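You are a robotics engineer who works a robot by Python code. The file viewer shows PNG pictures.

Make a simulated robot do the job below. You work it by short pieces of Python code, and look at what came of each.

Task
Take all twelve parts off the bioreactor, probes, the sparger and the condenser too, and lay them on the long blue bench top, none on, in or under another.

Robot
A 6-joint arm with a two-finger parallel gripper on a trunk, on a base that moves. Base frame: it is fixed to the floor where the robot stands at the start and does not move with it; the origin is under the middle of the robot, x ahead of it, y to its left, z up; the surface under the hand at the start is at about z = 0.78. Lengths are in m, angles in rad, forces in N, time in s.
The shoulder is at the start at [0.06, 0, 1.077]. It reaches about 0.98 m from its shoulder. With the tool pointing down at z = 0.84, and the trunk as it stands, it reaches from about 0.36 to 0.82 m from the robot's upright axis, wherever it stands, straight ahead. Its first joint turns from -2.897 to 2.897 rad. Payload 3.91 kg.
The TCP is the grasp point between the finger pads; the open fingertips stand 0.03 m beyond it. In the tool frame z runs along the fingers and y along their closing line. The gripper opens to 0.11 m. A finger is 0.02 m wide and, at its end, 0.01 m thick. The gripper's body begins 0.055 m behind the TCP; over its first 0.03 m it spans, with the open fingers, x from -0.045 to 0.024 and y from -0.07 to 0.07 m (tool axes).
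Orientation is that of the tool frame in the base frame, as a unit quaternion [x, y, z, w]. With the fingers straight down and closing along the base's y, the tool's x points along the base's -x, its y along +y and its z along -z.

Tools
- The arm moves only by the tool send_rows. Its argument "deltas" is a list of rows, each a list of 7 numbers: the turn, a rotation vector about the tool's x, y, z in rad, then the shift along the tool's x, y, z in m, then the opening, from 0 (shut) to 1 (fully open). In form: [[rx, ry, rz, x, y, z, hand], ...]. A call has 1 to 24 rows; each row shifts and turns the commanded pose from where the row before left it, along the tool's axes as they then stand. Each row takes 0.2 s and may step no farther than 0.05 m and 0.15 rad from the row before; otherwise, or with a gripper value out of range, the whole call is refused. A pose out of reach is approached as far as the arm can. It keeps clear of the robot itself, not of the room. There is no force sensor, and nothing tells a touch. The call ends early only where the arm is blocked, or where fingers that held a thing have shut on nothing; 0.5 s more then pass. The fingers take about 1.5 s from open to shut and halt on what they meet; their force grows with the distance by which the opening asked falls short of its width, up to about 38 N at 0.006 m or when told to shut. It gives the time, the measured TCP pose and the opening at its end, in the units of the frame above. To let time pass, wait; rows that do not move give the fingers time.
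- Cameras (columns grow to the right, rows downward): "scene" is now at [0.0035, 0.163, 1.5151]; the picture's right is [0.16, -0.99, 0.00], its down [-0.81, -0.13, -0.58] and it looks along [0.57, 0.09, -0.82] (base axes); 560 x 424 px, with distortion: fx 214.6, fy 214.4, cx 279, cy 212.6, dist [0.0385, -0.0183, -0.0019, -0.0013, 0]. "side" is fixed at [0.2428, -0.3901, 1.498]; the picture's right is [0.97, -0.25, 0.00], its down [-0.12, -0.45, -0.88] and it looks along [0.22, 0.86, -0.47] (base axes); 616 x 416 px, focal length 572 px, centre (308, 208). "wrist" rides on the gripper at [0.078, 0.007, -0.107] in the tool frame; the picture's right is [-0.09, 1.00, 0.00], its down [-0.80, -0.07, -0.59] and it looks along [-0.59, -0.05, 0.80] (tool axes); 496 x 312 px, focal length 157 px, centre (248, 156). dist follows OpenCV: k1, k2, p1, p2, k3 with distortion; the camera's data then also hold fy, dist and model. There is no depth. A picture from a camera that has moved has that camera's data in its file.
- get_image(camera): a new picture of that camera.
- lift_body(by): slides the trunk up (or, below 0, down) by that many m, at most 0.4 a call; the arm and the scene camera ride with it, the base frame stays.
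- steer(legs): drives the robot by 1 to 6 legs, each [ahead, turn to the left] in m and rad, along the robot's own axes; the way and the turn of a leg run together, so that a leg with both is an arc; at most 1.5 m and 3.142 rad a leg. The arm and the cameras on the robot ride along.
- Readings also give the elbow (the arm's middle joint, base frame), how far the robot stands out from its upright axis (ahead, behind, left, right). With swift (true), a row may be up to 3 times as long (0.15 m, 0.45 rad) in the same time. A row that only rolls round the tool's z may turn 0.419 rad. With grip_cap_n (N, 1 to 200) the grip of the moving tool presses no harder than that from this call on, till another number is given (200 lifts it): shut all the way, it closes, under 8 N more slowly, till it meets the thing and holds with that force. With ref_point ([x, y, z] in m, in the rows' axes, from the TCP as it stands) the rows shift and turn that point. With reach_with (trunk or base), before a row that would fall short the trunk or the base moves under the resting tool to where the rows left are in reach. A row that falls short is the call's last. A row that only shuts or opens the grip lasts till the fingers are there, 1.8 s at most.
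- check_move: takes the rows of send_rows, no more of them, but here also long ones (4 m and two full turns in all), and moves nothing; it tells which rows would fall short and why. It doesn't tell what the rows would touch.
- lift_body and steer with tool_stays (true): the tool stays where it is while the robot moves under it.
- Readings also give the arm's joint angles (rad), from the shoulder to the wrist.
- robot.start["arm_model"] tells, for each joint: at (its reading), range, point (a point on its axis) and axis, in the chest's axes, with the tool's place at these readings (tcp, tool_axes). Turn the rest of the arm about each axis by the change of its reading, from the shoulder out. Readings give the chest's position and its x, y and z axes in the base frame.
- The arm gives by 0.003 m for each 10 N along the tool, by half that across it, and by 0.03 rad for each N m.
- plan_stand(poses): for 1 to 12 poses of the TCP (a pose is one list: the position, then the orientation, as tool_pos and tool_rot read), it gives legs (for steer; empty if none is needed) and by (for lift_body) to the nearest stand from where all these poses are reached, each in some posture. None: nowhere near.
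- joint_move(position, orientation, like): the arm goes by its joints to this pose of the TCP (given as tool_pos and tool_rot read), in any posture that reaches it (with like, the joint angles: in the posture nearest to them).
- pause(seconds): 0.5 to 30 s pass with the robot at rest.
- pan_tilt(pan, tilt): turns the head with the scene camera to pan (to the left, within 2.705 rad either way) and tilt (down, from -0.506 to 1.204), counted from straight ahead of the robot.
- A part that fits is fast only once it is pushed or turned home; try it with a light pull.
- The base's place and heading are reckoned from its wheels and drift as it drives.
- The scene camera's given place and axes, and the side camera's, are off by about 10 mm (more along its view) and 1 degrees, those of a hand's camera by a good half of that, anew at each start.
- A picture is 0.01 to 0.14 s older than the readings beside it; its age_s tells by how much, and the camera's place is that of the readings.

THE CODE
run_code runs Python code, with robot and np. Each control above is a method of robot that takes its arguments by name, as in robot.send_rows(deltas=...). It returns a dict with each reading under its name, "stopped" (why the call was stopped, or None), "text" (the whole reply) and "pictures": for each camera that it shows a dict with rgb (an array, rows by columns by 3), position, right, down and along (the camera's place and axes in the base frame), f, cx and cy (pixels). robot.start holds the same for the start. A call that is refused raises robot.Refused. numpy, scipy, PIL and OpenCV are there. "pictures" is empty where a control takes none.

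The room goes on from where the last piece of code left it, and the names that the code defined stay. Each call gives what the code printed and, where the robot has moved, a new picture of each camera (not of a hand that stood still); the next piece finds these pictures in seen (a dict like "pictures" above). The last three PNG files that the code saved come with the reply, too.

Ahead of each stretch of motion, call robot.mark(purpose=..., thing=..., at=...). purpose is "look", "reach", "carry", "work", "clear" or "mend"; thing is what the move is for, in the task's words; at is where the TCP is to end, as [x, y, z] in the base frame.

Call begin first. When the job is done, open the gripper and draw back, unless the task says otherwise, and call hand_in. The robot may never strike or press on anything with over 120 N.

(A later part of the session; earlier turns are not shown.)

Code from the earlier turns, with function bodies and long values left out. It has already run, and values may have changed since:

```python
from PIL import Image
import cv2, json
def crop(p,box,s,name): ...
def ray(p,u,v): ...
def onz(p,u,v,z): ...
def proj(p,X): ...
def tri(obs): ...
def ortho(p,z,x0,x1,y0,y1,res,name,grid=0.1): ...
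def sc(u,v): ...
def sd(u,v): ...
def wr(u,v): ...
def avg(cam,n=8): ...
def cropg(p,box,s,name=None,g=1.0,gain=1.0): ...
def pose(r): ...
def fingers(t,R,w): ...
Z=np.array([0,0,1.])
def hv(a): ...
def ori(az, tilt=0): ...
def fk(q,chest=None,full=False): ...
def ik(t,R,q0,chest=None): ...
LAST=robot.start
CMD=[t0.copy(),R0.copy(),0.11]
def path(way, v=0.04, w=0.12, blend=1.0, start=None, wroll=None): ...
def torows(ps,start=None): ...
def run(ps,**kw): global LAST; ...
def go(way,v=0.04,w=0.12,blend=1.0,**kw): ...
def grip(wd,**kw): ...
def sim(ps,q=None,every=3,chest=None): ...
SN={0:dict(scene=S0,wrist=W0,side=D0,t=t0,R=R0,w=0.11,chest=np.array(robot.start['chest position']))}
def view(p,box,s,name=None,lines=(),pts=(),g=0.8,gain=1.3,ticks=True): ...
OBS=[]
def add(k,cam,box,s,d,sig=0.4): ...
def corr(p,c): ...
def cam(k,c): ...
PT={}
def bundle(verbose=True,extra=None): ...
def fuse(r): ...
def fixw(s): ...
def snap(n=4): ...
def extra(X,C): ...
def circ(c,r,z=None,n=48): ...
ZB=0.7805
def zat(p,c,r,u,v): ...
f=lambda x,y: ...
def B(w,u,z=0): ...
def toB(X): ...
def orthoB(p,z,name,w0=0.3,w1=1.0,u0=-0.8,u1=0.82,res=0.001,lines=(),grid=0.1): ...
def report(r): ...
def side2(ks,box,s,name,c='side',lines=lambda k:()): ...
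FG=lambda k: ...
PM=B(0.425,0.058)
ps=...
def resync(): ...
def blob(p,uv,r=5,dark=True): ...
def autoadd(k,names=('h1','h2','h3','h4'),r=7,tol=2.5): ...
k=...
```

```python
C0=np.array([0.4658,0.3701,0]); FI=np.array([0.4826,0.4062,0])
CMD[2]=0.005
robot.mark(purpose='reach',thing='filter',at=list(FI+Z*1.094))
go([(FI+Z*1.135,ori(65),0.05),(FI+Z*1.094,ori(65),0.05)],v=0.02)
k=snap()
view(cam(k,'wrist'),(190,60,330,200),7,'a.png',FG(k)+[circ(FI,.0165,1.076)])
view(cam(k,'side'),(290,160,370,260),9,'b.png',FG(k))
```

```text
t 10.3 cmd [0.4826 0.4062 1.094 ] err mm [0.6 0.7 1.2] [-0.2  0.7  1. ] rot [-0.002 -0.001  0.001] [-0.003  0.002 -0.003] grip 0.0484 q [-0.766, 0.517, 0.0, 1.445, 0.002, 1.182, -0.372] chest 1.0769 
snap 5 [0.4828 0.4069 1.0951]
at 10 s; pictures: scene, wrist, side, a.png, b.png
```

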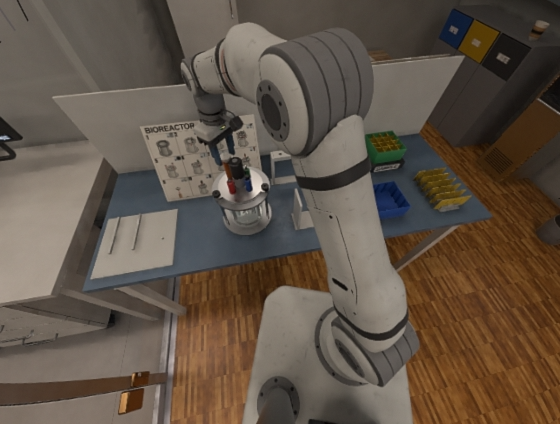

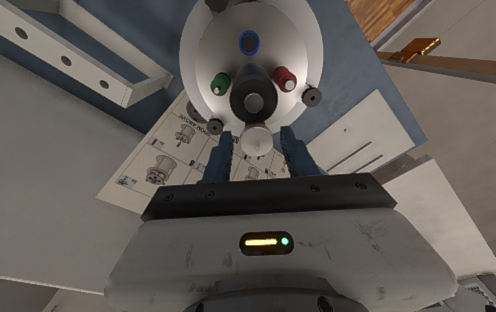

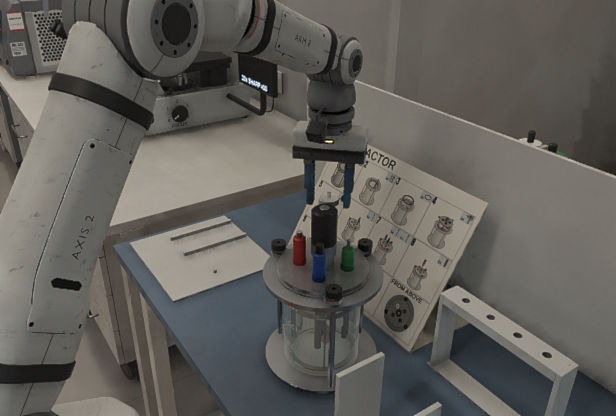

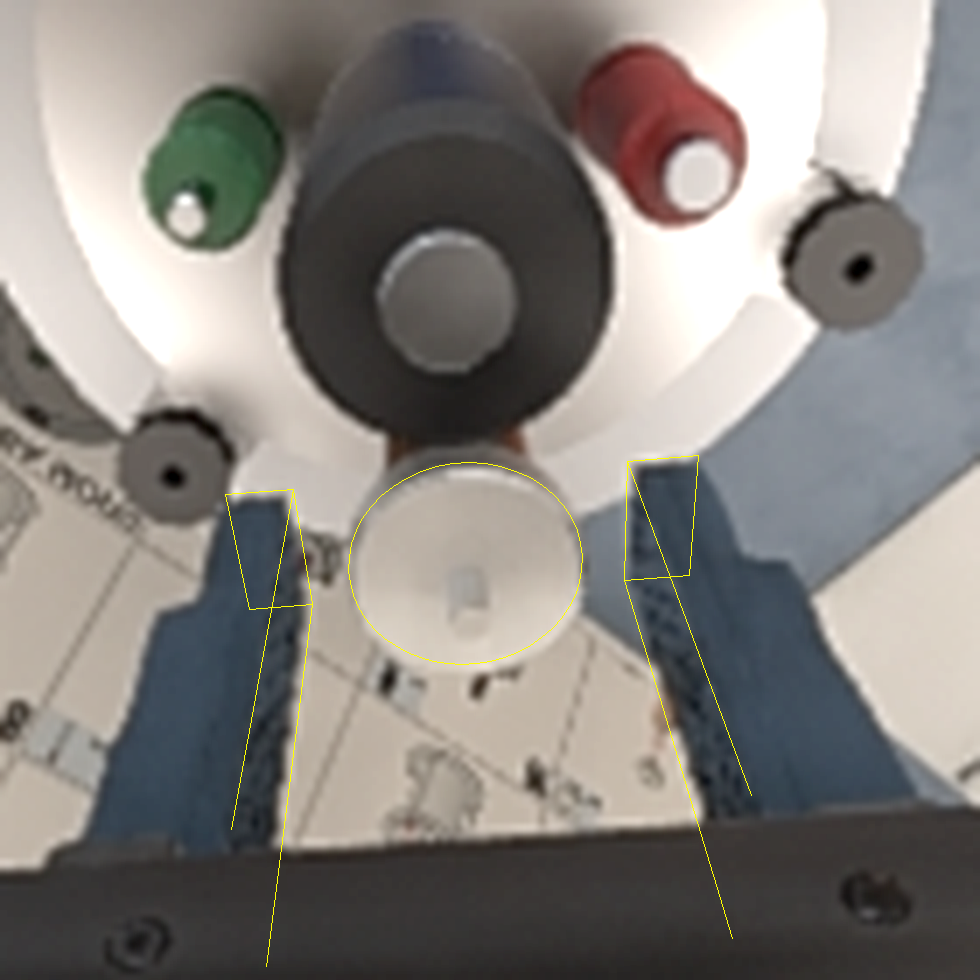

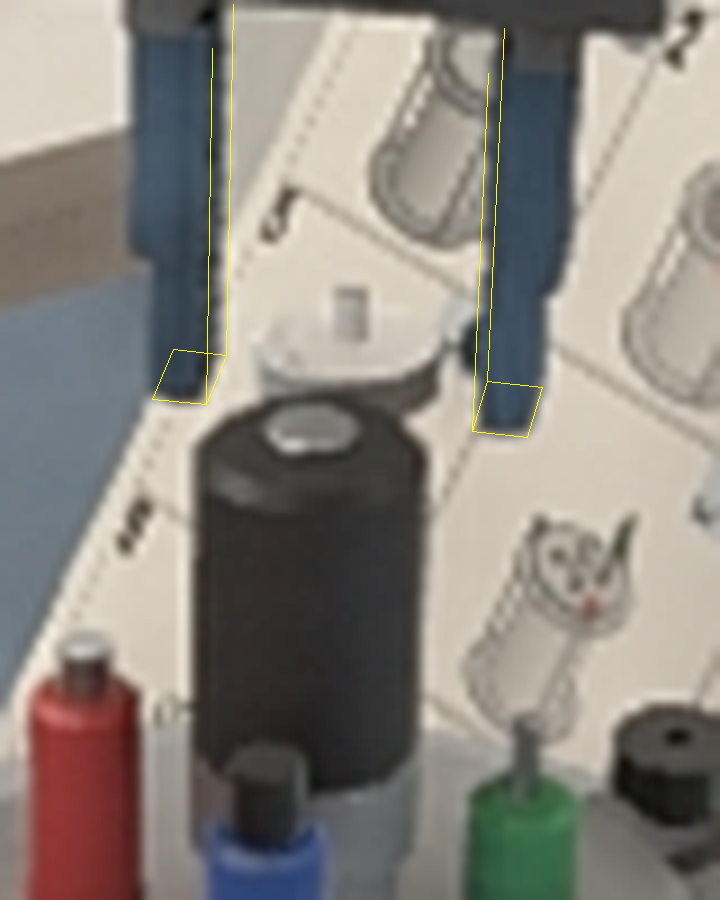

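```python
grip(0,grip_cap_n=22)
robot.mark(purpose='work',thing='filter',at=list(FI+Z*1.12))
go([(FI+Z*1.102,ori(65),0)],v=0.003)
k2=snap()
side2([k,k2],(290,160,370,260),9,'a.png',lines=FG)
side2([k,k2],(200,80,320,200),7,'b.png','wrist',FG)
side2([k,k2],(200,135,260,205),12,'c.png','scene')
```

```text
t 12.4 cmd [0.4826 0.4062 1.094 ] err mm [0.5 0.7 1.6] [-0.5  0.4  1.7] rot [-0.001 -0.003 -0.003] [-0.001 -0.003 -0.003] grip 0.0324 q [-0.766, 0.513, 0.0, 1.45, 0.002, 1.176, -0.372] chest 1.077 
t 13.6 cmd [0.4826 0.4062 1.102 ] err mm [-0.8 -0.5 -1.6] [-0.9 -0.  -1. ] rot [-0.001 -0.003 -0.003] [-0.001 -0.002 -0.003] grip 0.0324 q [-0.766, 0.508, 0.0, 1.443, 0.002, 1.189, -0.372] chest 1.0769 
snap 6 [0.4817 0.4059 1.1007]
at 14 s; pictures: scene, wrist, side, a.png, b.png, c.png
```

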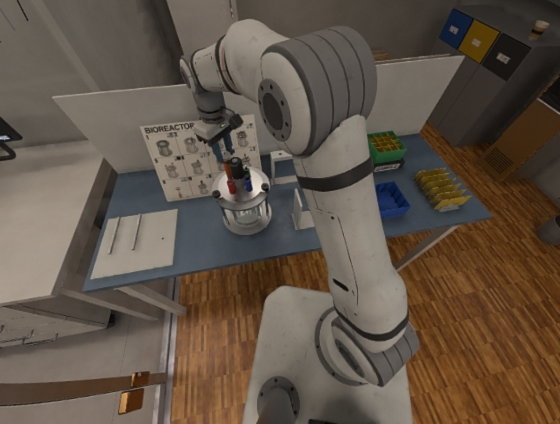

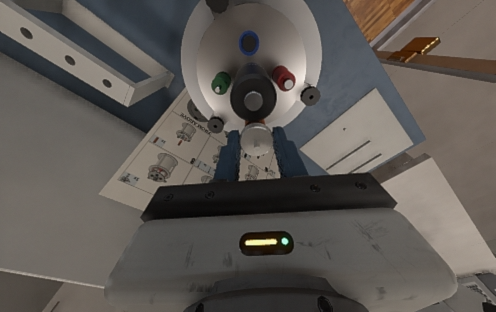

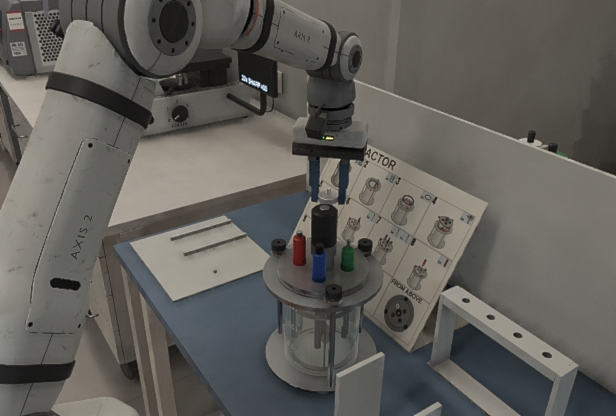

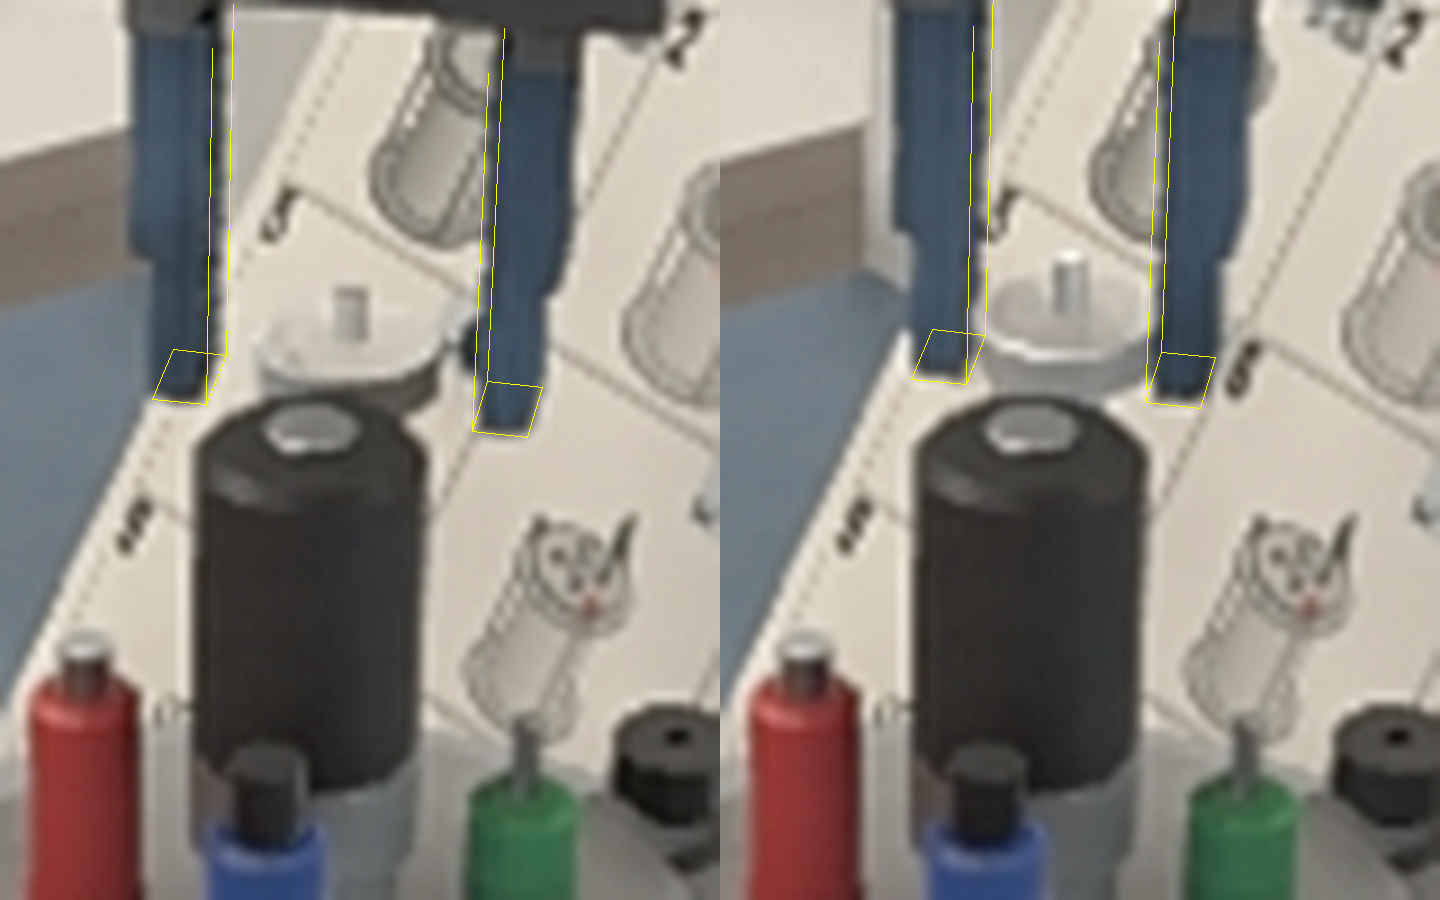

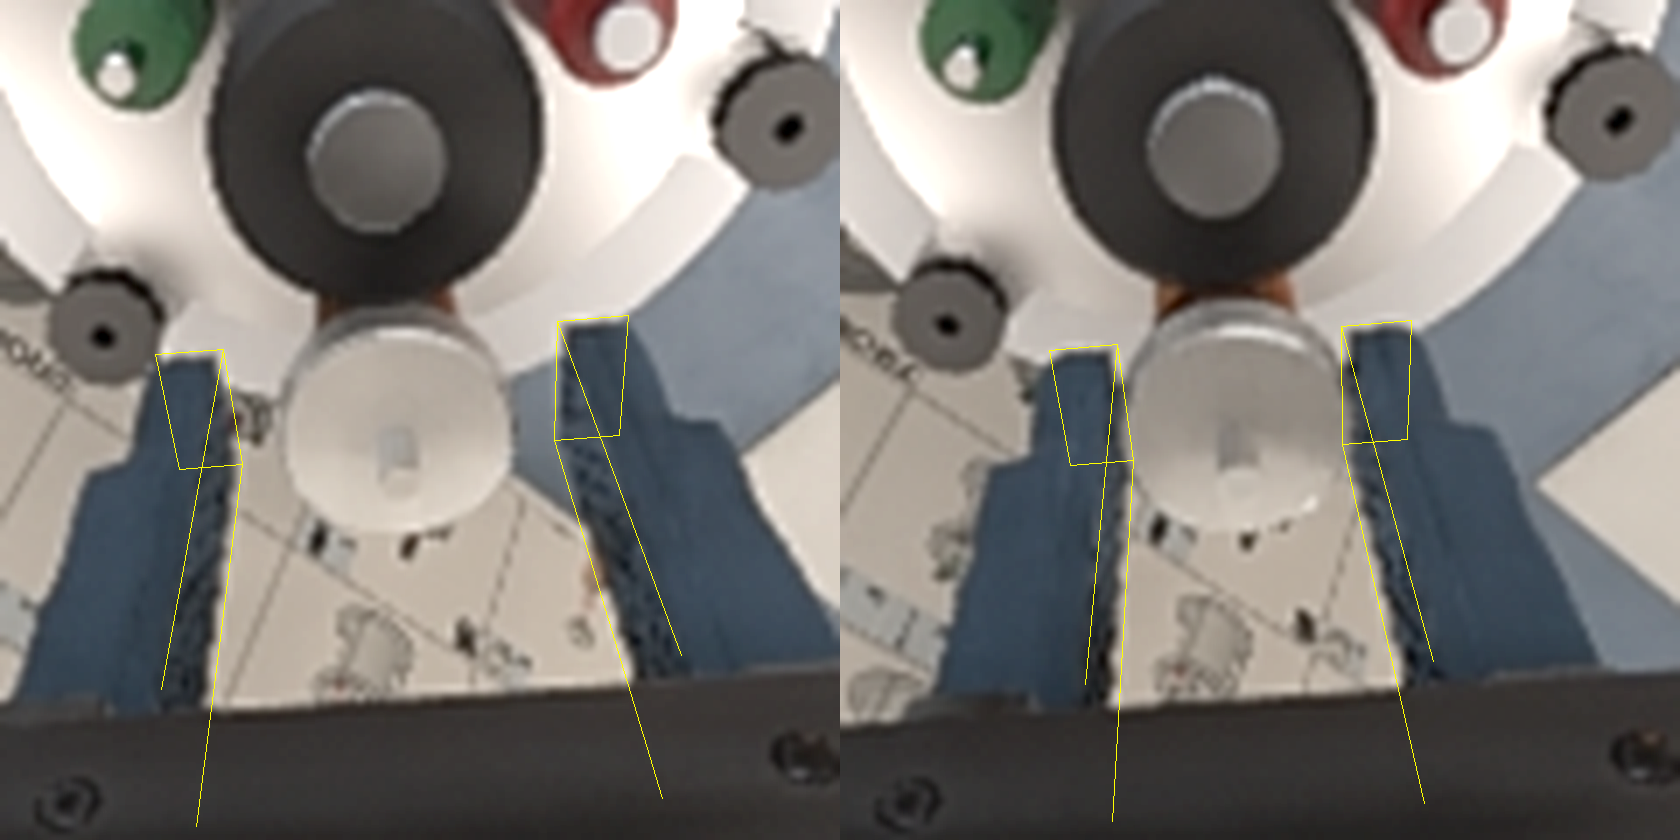

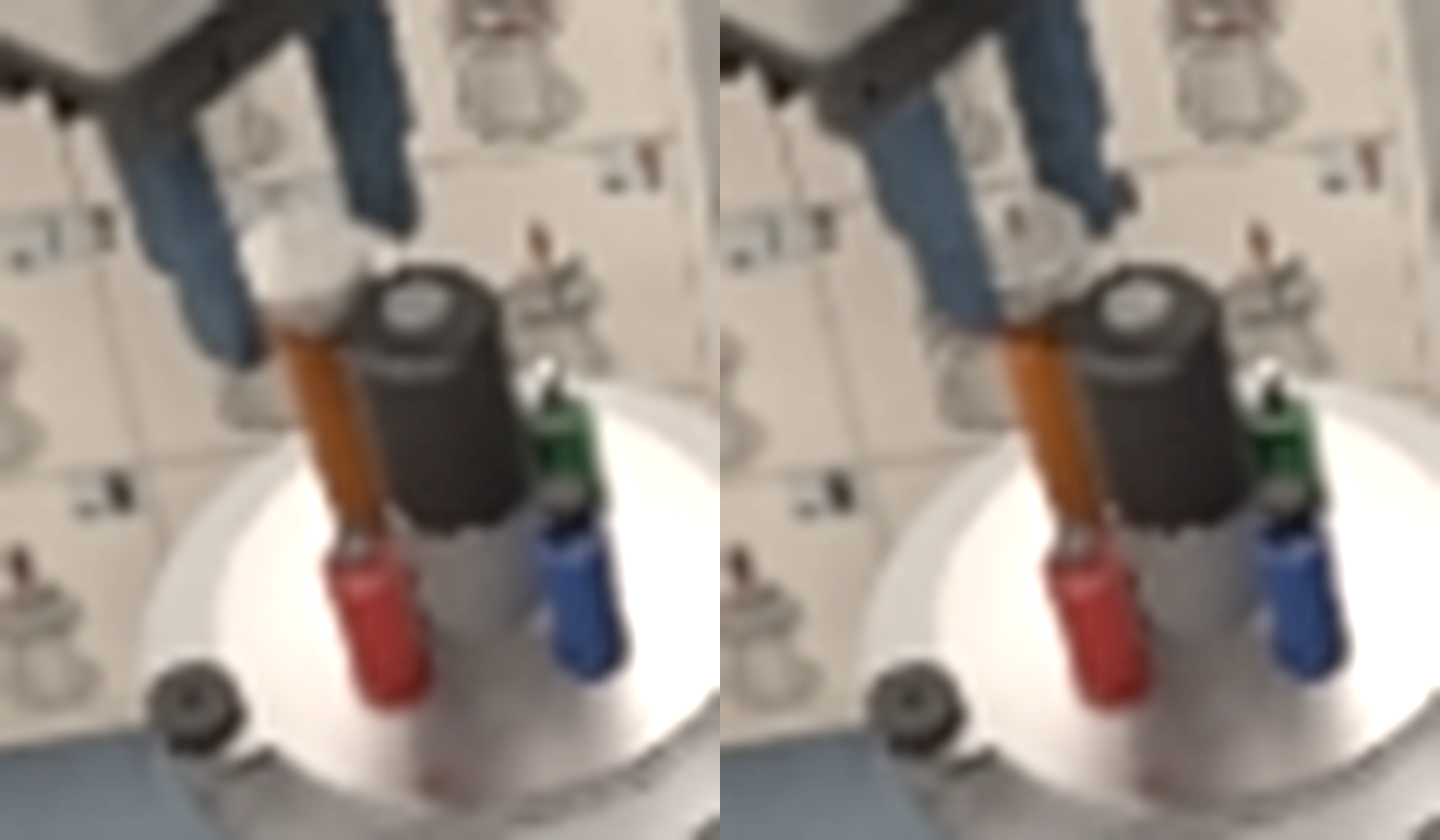

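```python
go([(FI+Z*1.122,ori(65),0)],v=0.004)
k=snap()
side2([k2,k],(290,150,370,250),9,'a.png',lines=FG)
side2([k2,k],(200,80,320,200),7,'b.png','wrist',FG)
side2([k2,k],(200,125,260,195),12,'c.png','scene')
```

```text
t 15.4 cmd [0.4826 0.4062 1.122 ] err mm [-1.2  0.  -2.5] [-0.8  0.1 -1.6] rot [-0.002 -0.001 -0.003] [-0.002  0.001 -0.001] grip 0.0324 q [-0.766, 0.497, 0.0, 1.407, 0.002, 1.239, -0.37] chest 1.0769 
snap 7 [0.4816 0.4062 1.1199]
at 15 s; pictures: scene, wrist, side, a.png, b.png, c.png
```

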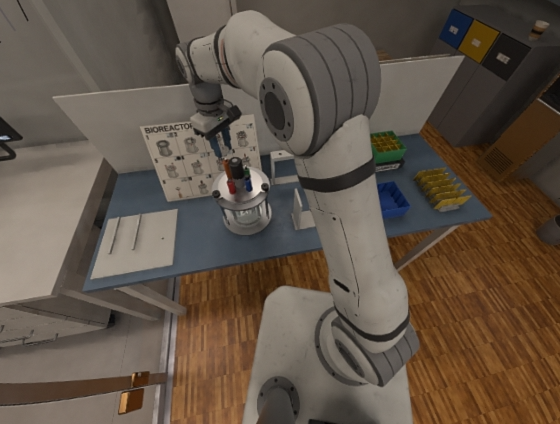

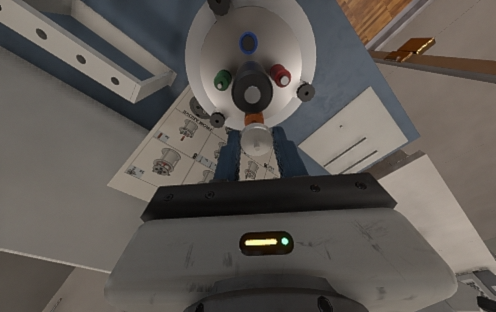

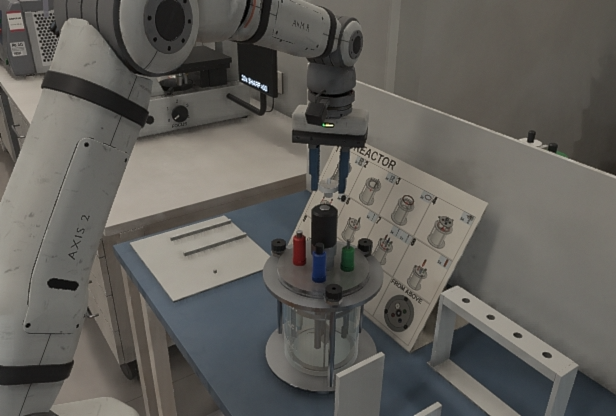

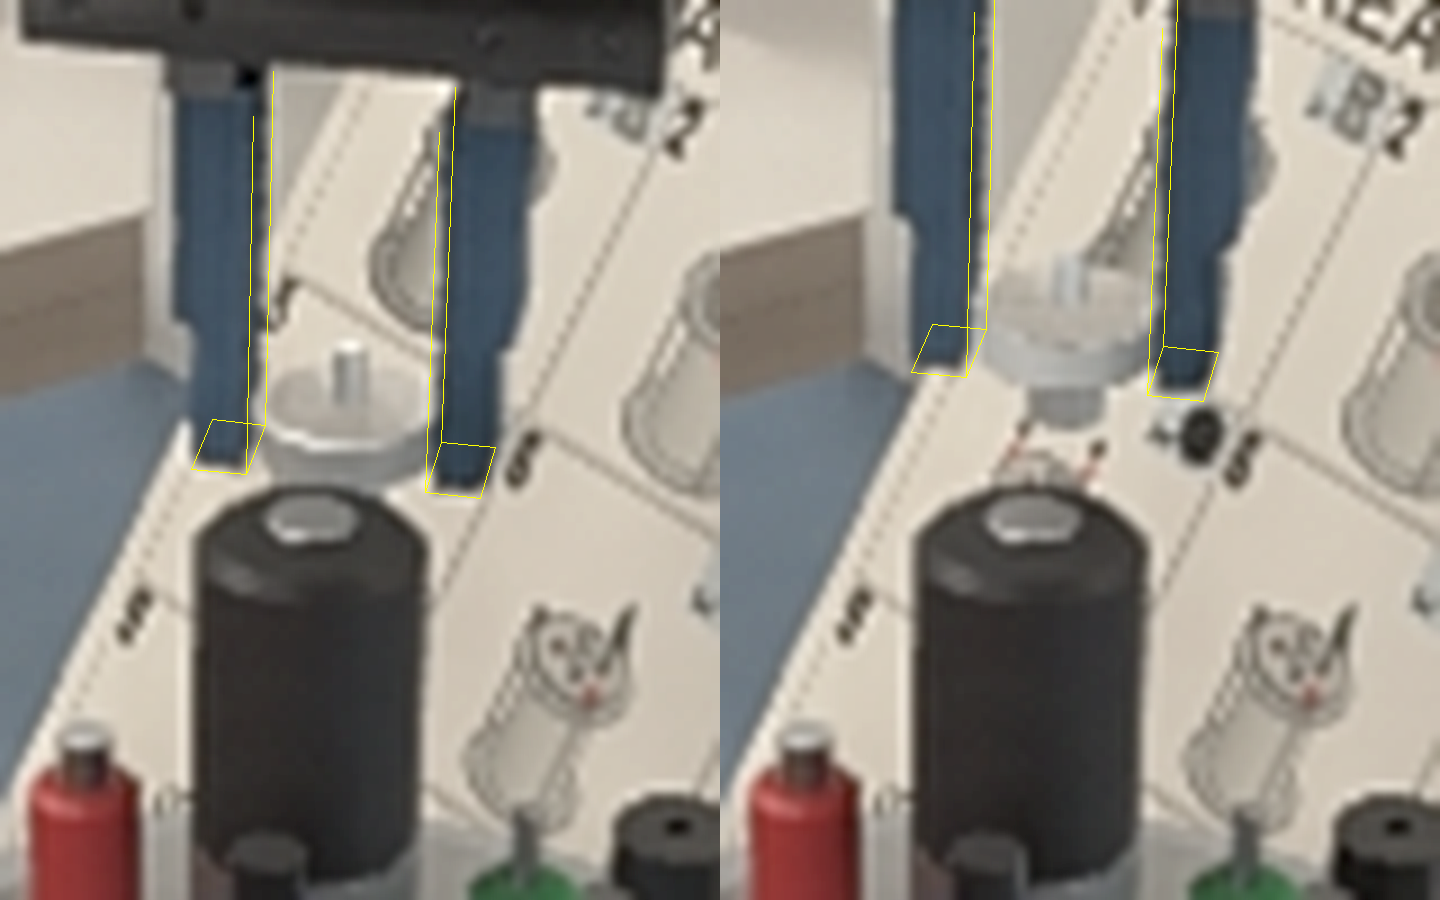

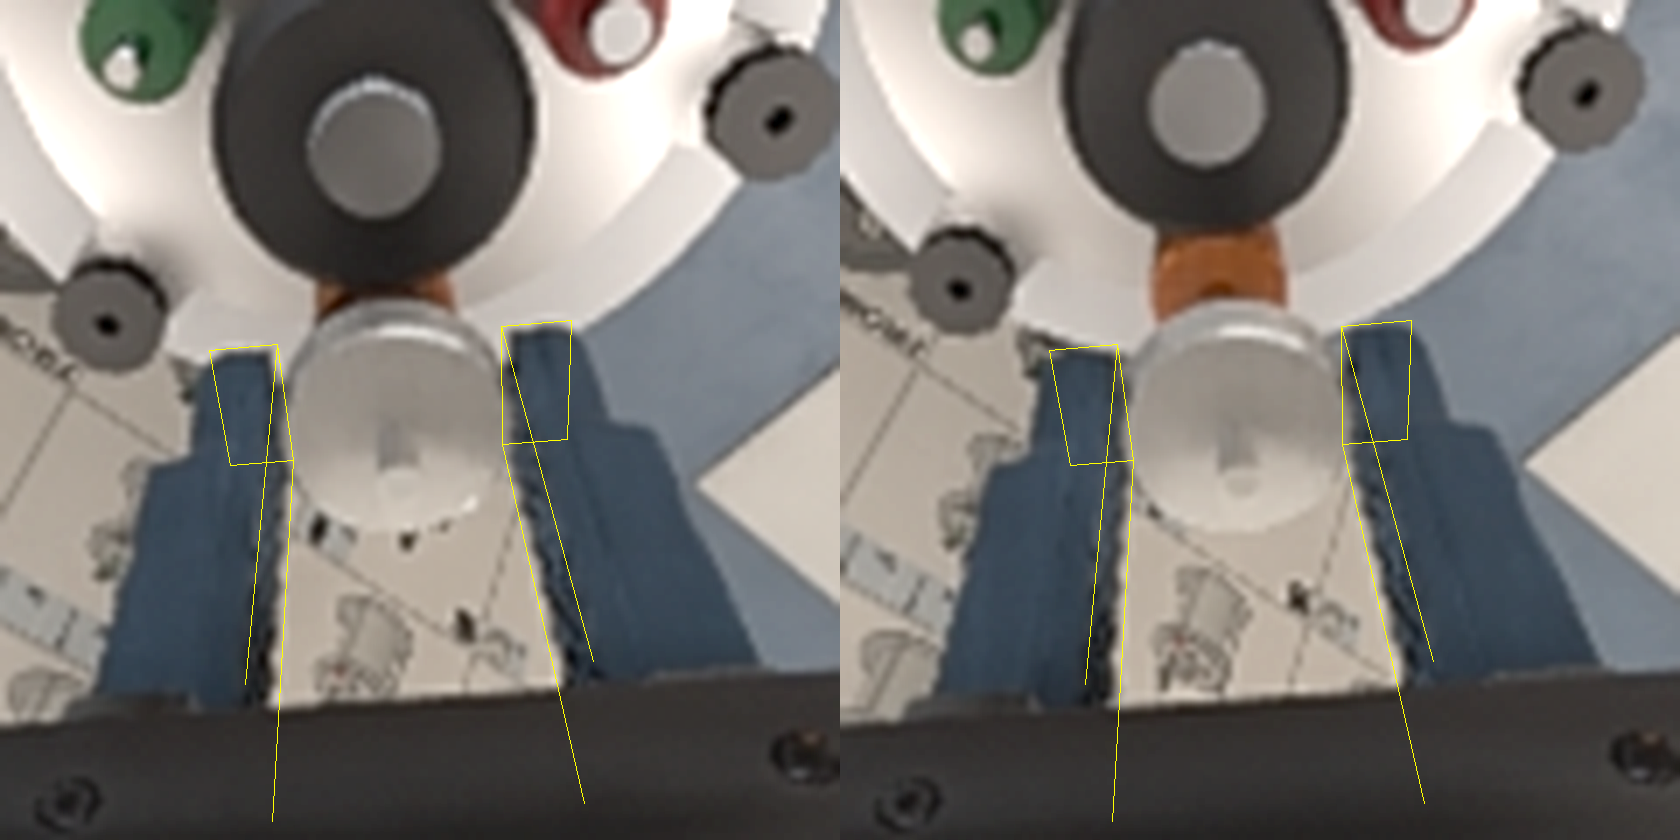

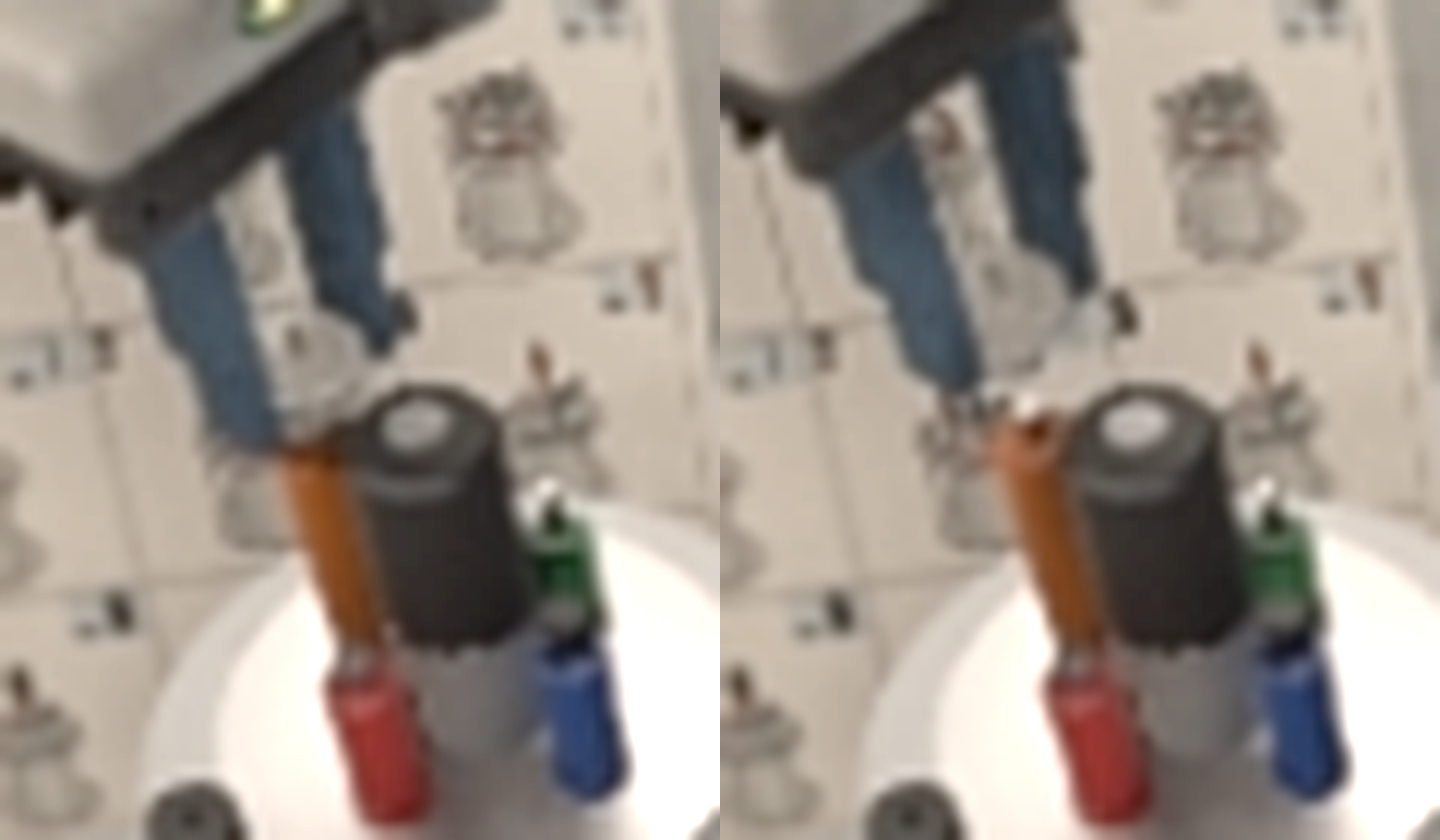

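```python
zb=zat(cam(k,'side'),SN[k]['t'],.007,290+346/9,150+430/9); offF=SN[k]['t'][2]-zb; print(zb,offF)
PF=B(0.41,0.272)
robot.mark(purpose='carry',thing='filter',at=list(PF+Z*(ZB+offF)))
ps=path([(B(0.575,0.235,1.145),ori(60),0),(B(0.46,0.275,1.12),ori(30),0),(B(0.395,0.275,1.04),ori(10),0),(B(0.395,0.275,0.88),ori(10),0),(PF+Z*(ZB+offF+0.012),ori(10),0)],v=0.035)
sim(ps); print(robot.check_move(deltas=torows(ps))['text'])
run(ps)
k=snap()
view(cam(k,'side'),(170,240,330,416),6,'a.png',FG(k)+[circ(SN[k]['t'],.007,ZB)])
view(cam(k,'scene'),(180,170,280,280),9,'b.png',FG(k)+[circ(SN[k]['t'],.007,ZB)])
```

```text
1.0799 0.04004295698766014
0 [0.477 0.409 1.128] [-0.78  0.49  0.    1.4   0.    1.25 -0.34] dq 0.03 
3 [0.407 0.417 1.134] [-0.88  0.38  0.    1.55  0.    1.21  0.05] dq 0.15 
6 [0.331 0.413 1.108] [-0.99  0.29  0.    1.76  0.    1.09  0.51] dq 0.15 
9 [0.279 0.395 1.029] [-1.07  0.29  0.    2.    0.    0.85  0.88] dq 0.09 
12 [0.276 0.394 0.93 ] [-1.07  0.46  0.    2.08  0.    0.6   0.89] dq 0.08 
15 [0.289 0.396 0.841] [-1.05  0.66  0.    2.07  0.    0.41  0.87] dq 0.06 
16 [0.292 0.396 0.833] [-1.04  0.68  0.    2.06  0.    0.4   0.87] dq 0.02 
every row is in reach
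t 19.1 cmd [0.2916 0.3963 0.8325] err mm [-0.1 -0.2 -0.8] [-0.7 -1.3 -0.9] rot [-0.     0.002 -0.002] [ 0.  0. -0.] grip 0.0324 q [-1.042, 0.681, 0.0, 2.068, 0.0, 0.393, 0.867] chest 1.0769 
snap 8 [0.2912 0.3956 0.8317]
at 19 s; pictures: scene, wrist, side, a.png, b.png
```

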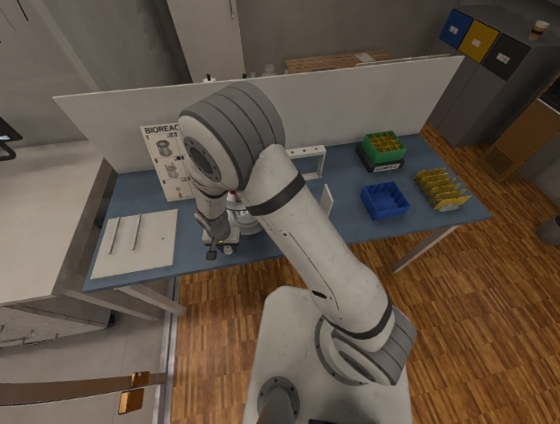

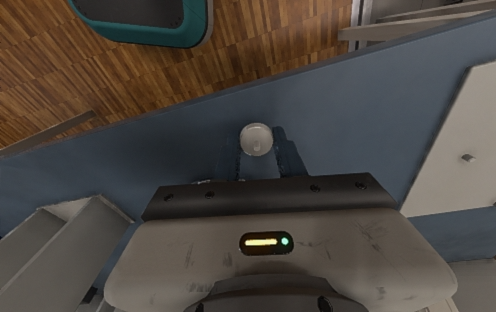

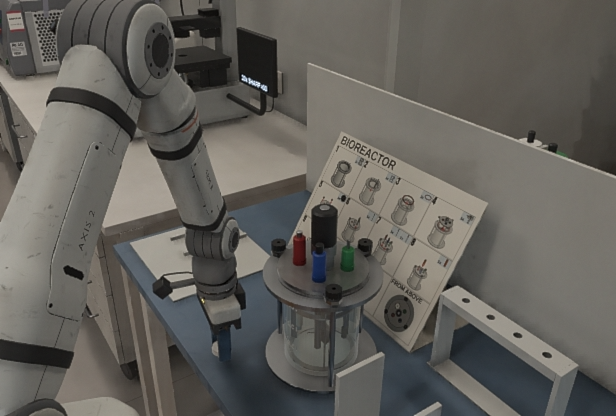

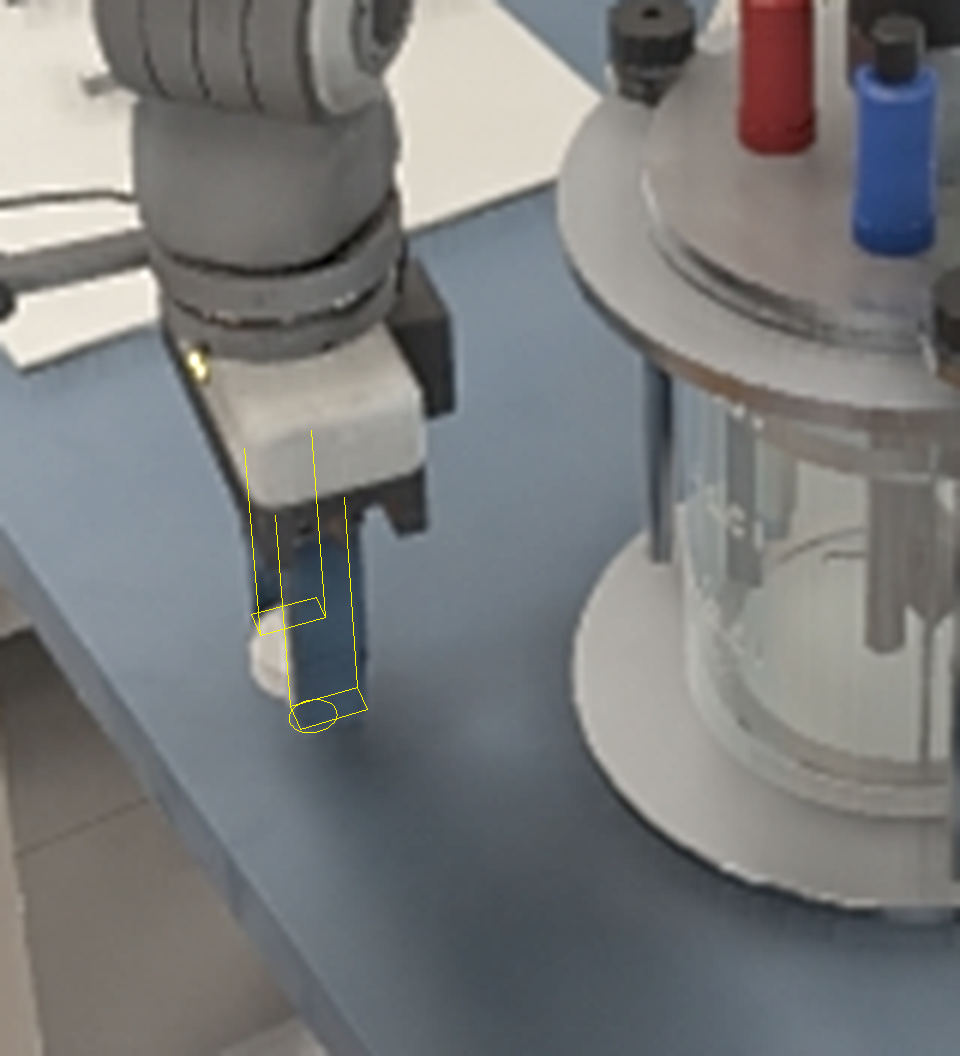

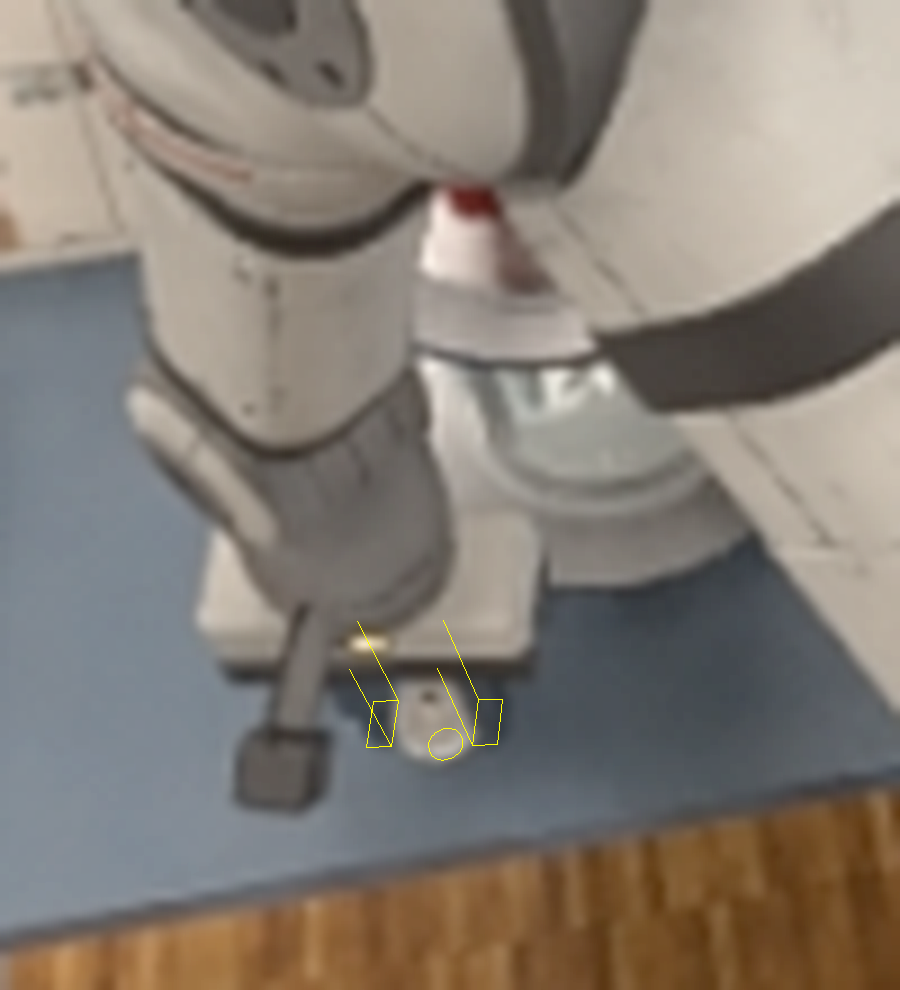

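```python
mat=[B(.4005,.4725,.7838),B(.6505,.4725,.7838),B(.6505,.7425,.7838),B(.4005,.7425,.7838),B(.4005,.4725,.7838)]
edge=[B(.364,u,ZB) for u in np.arange(-.1,.76,.05)]
U=[B(.455,.008,ZB),B(.535,.008,ZB),B(.535,-.125,ZB),B(.455,-.125,ZB),B(.455,.008,ZB)]
view(cam(k,'wrist'),(376,0,496,130),10,'a.png',[mat,edge],gain=1.6)
view(cam(k,'wrist'),(0,100,240,260),6,'b.png',[U,edge,circ(C0,.1,.792)],gain=1.8)
view(cam(1,'side'),(100,220,260,416),6,'c.png',[mat,edge],gain=1.3)
```

```text
at 19 s; pictures: a.png, b.png, c.png
```

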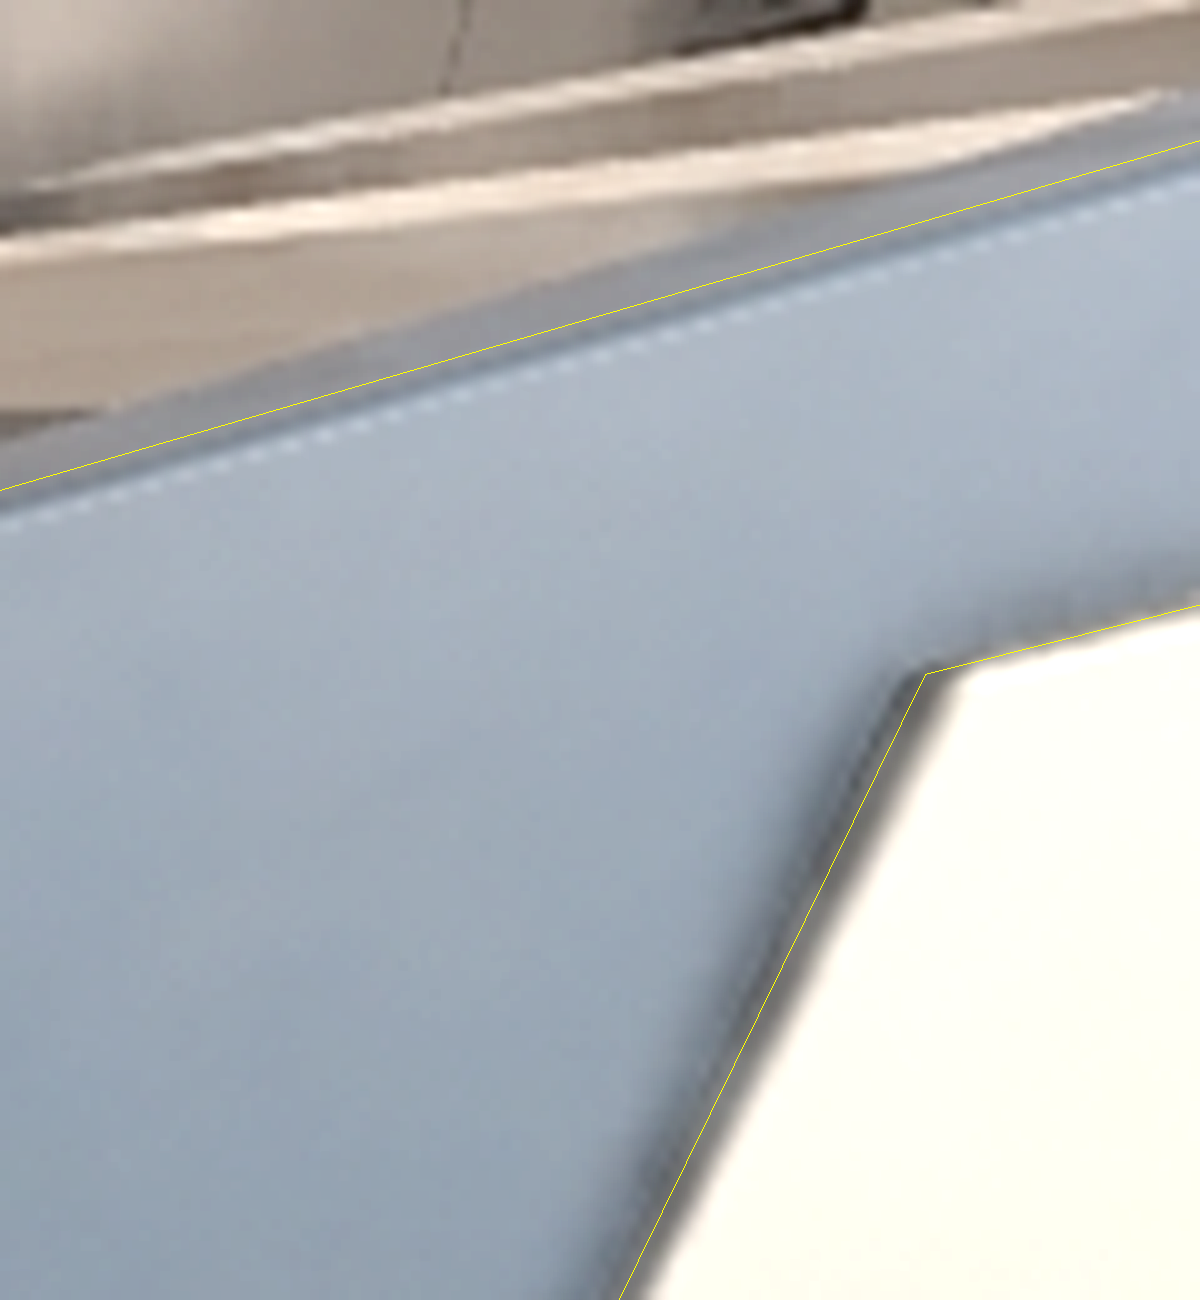

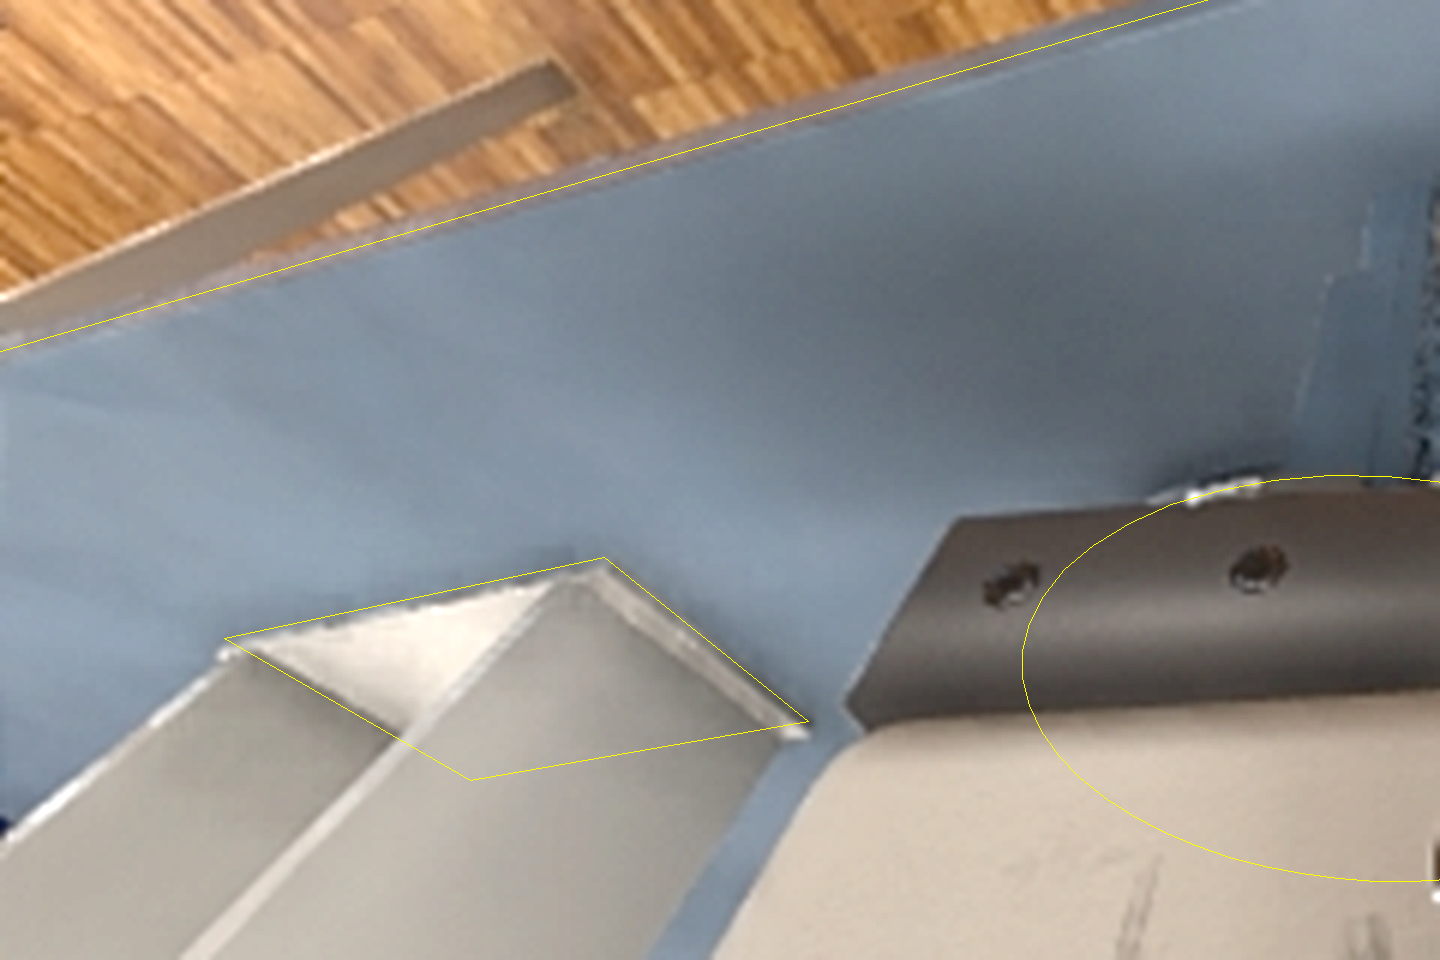

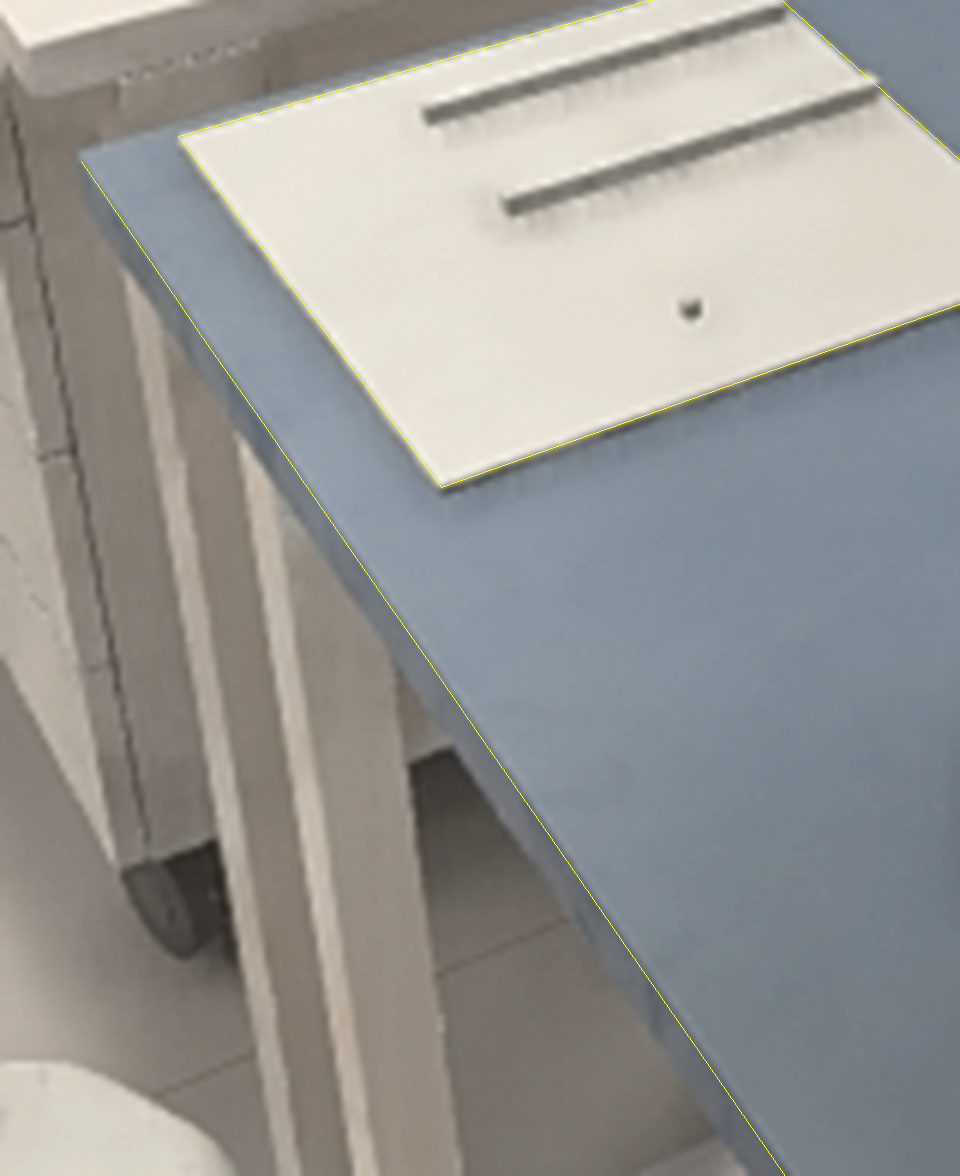

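```python
add(8,'wrist',(376,0),10,dict(mFR=(956,677)))
add(5,'wrist',(190,60),7,dict(green=(187,215),red=(697,176),motor=(447,301),nL=(858,268),nB=(174,476)),0.5); autoadd(5)
add(8,'side',(170,240),6,dict(Gled=(193,352)),0.8)
bundle(False,extra)
for n in ('motor','filt','red','blue','green','nL','nR','nB','mFR','h1','uFL'): print(n,PT[n])
ZB=0.7815
go([(PF+Z*(ZB+offF-0.0015),ori(10),0)],v=0.004)
k=snap()
side2([8,k],(200,80,320,200),7,'b.png','wrist',FG)
```

```text
5 h1 [-0.0568  0.3781]
5 h2 [-0.0424  0.3413]
5 h3 [0.2295 0.4725]
scene [ 0.0094 -0.002  -0.0118 -0.0162 -0.011   0.0035] [0.002  0.0018 0.0015 0.0024 0.0026 0.0017]
side [ 0.0057 -0.001   0.0051 -0.0018 -0.0047 -0.0127] [0.0013 0.0009 0.0017 0.0012 0.0015 0.0015]
wrist [-0.0079  0.002  -0.0083 -0.     -0.0017  0.0031] [0.0002 0.0005 0.0008 0.0019 0.0017 0.0014]
rms 0.4557959516130113
motor [0.4659 0.3708 1.0788]
filt [0.4828 0.4064 1.0878]
red [0.4295 0.3872 1.0311]
blue [0.4493 0.3343 1.0355]
green [0.5023 0.354  1.0238]
nL [0.4038 0.4327 0.9873]
nR [0.4584 0.2832 0.9873]
nB [0.548  0.4006 0.9873]
mFR [0.2138 0.5822 0.785 ]
h1 [0.6741 0.2663 0.9408]
uFL [0.4268 0.1588 0.94  ]
t 20.5 cmd [0.2916 0.3963 0.82  ] err mm [-0.1 -0.1  0.6] [-1.1  0.2  1. ] rot [-0.     0.002 -0.002] [-0.     0.001 -0.   ] grip 0.0324 q [-1.044, 0.707, 0.0, 2.061, 0.002, 0.374, 0.867] chest 1.077 
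snap 9 [0.291  0.3964 0.8208]
at 21 s; pictures: scene, wrist, side, b.png
```

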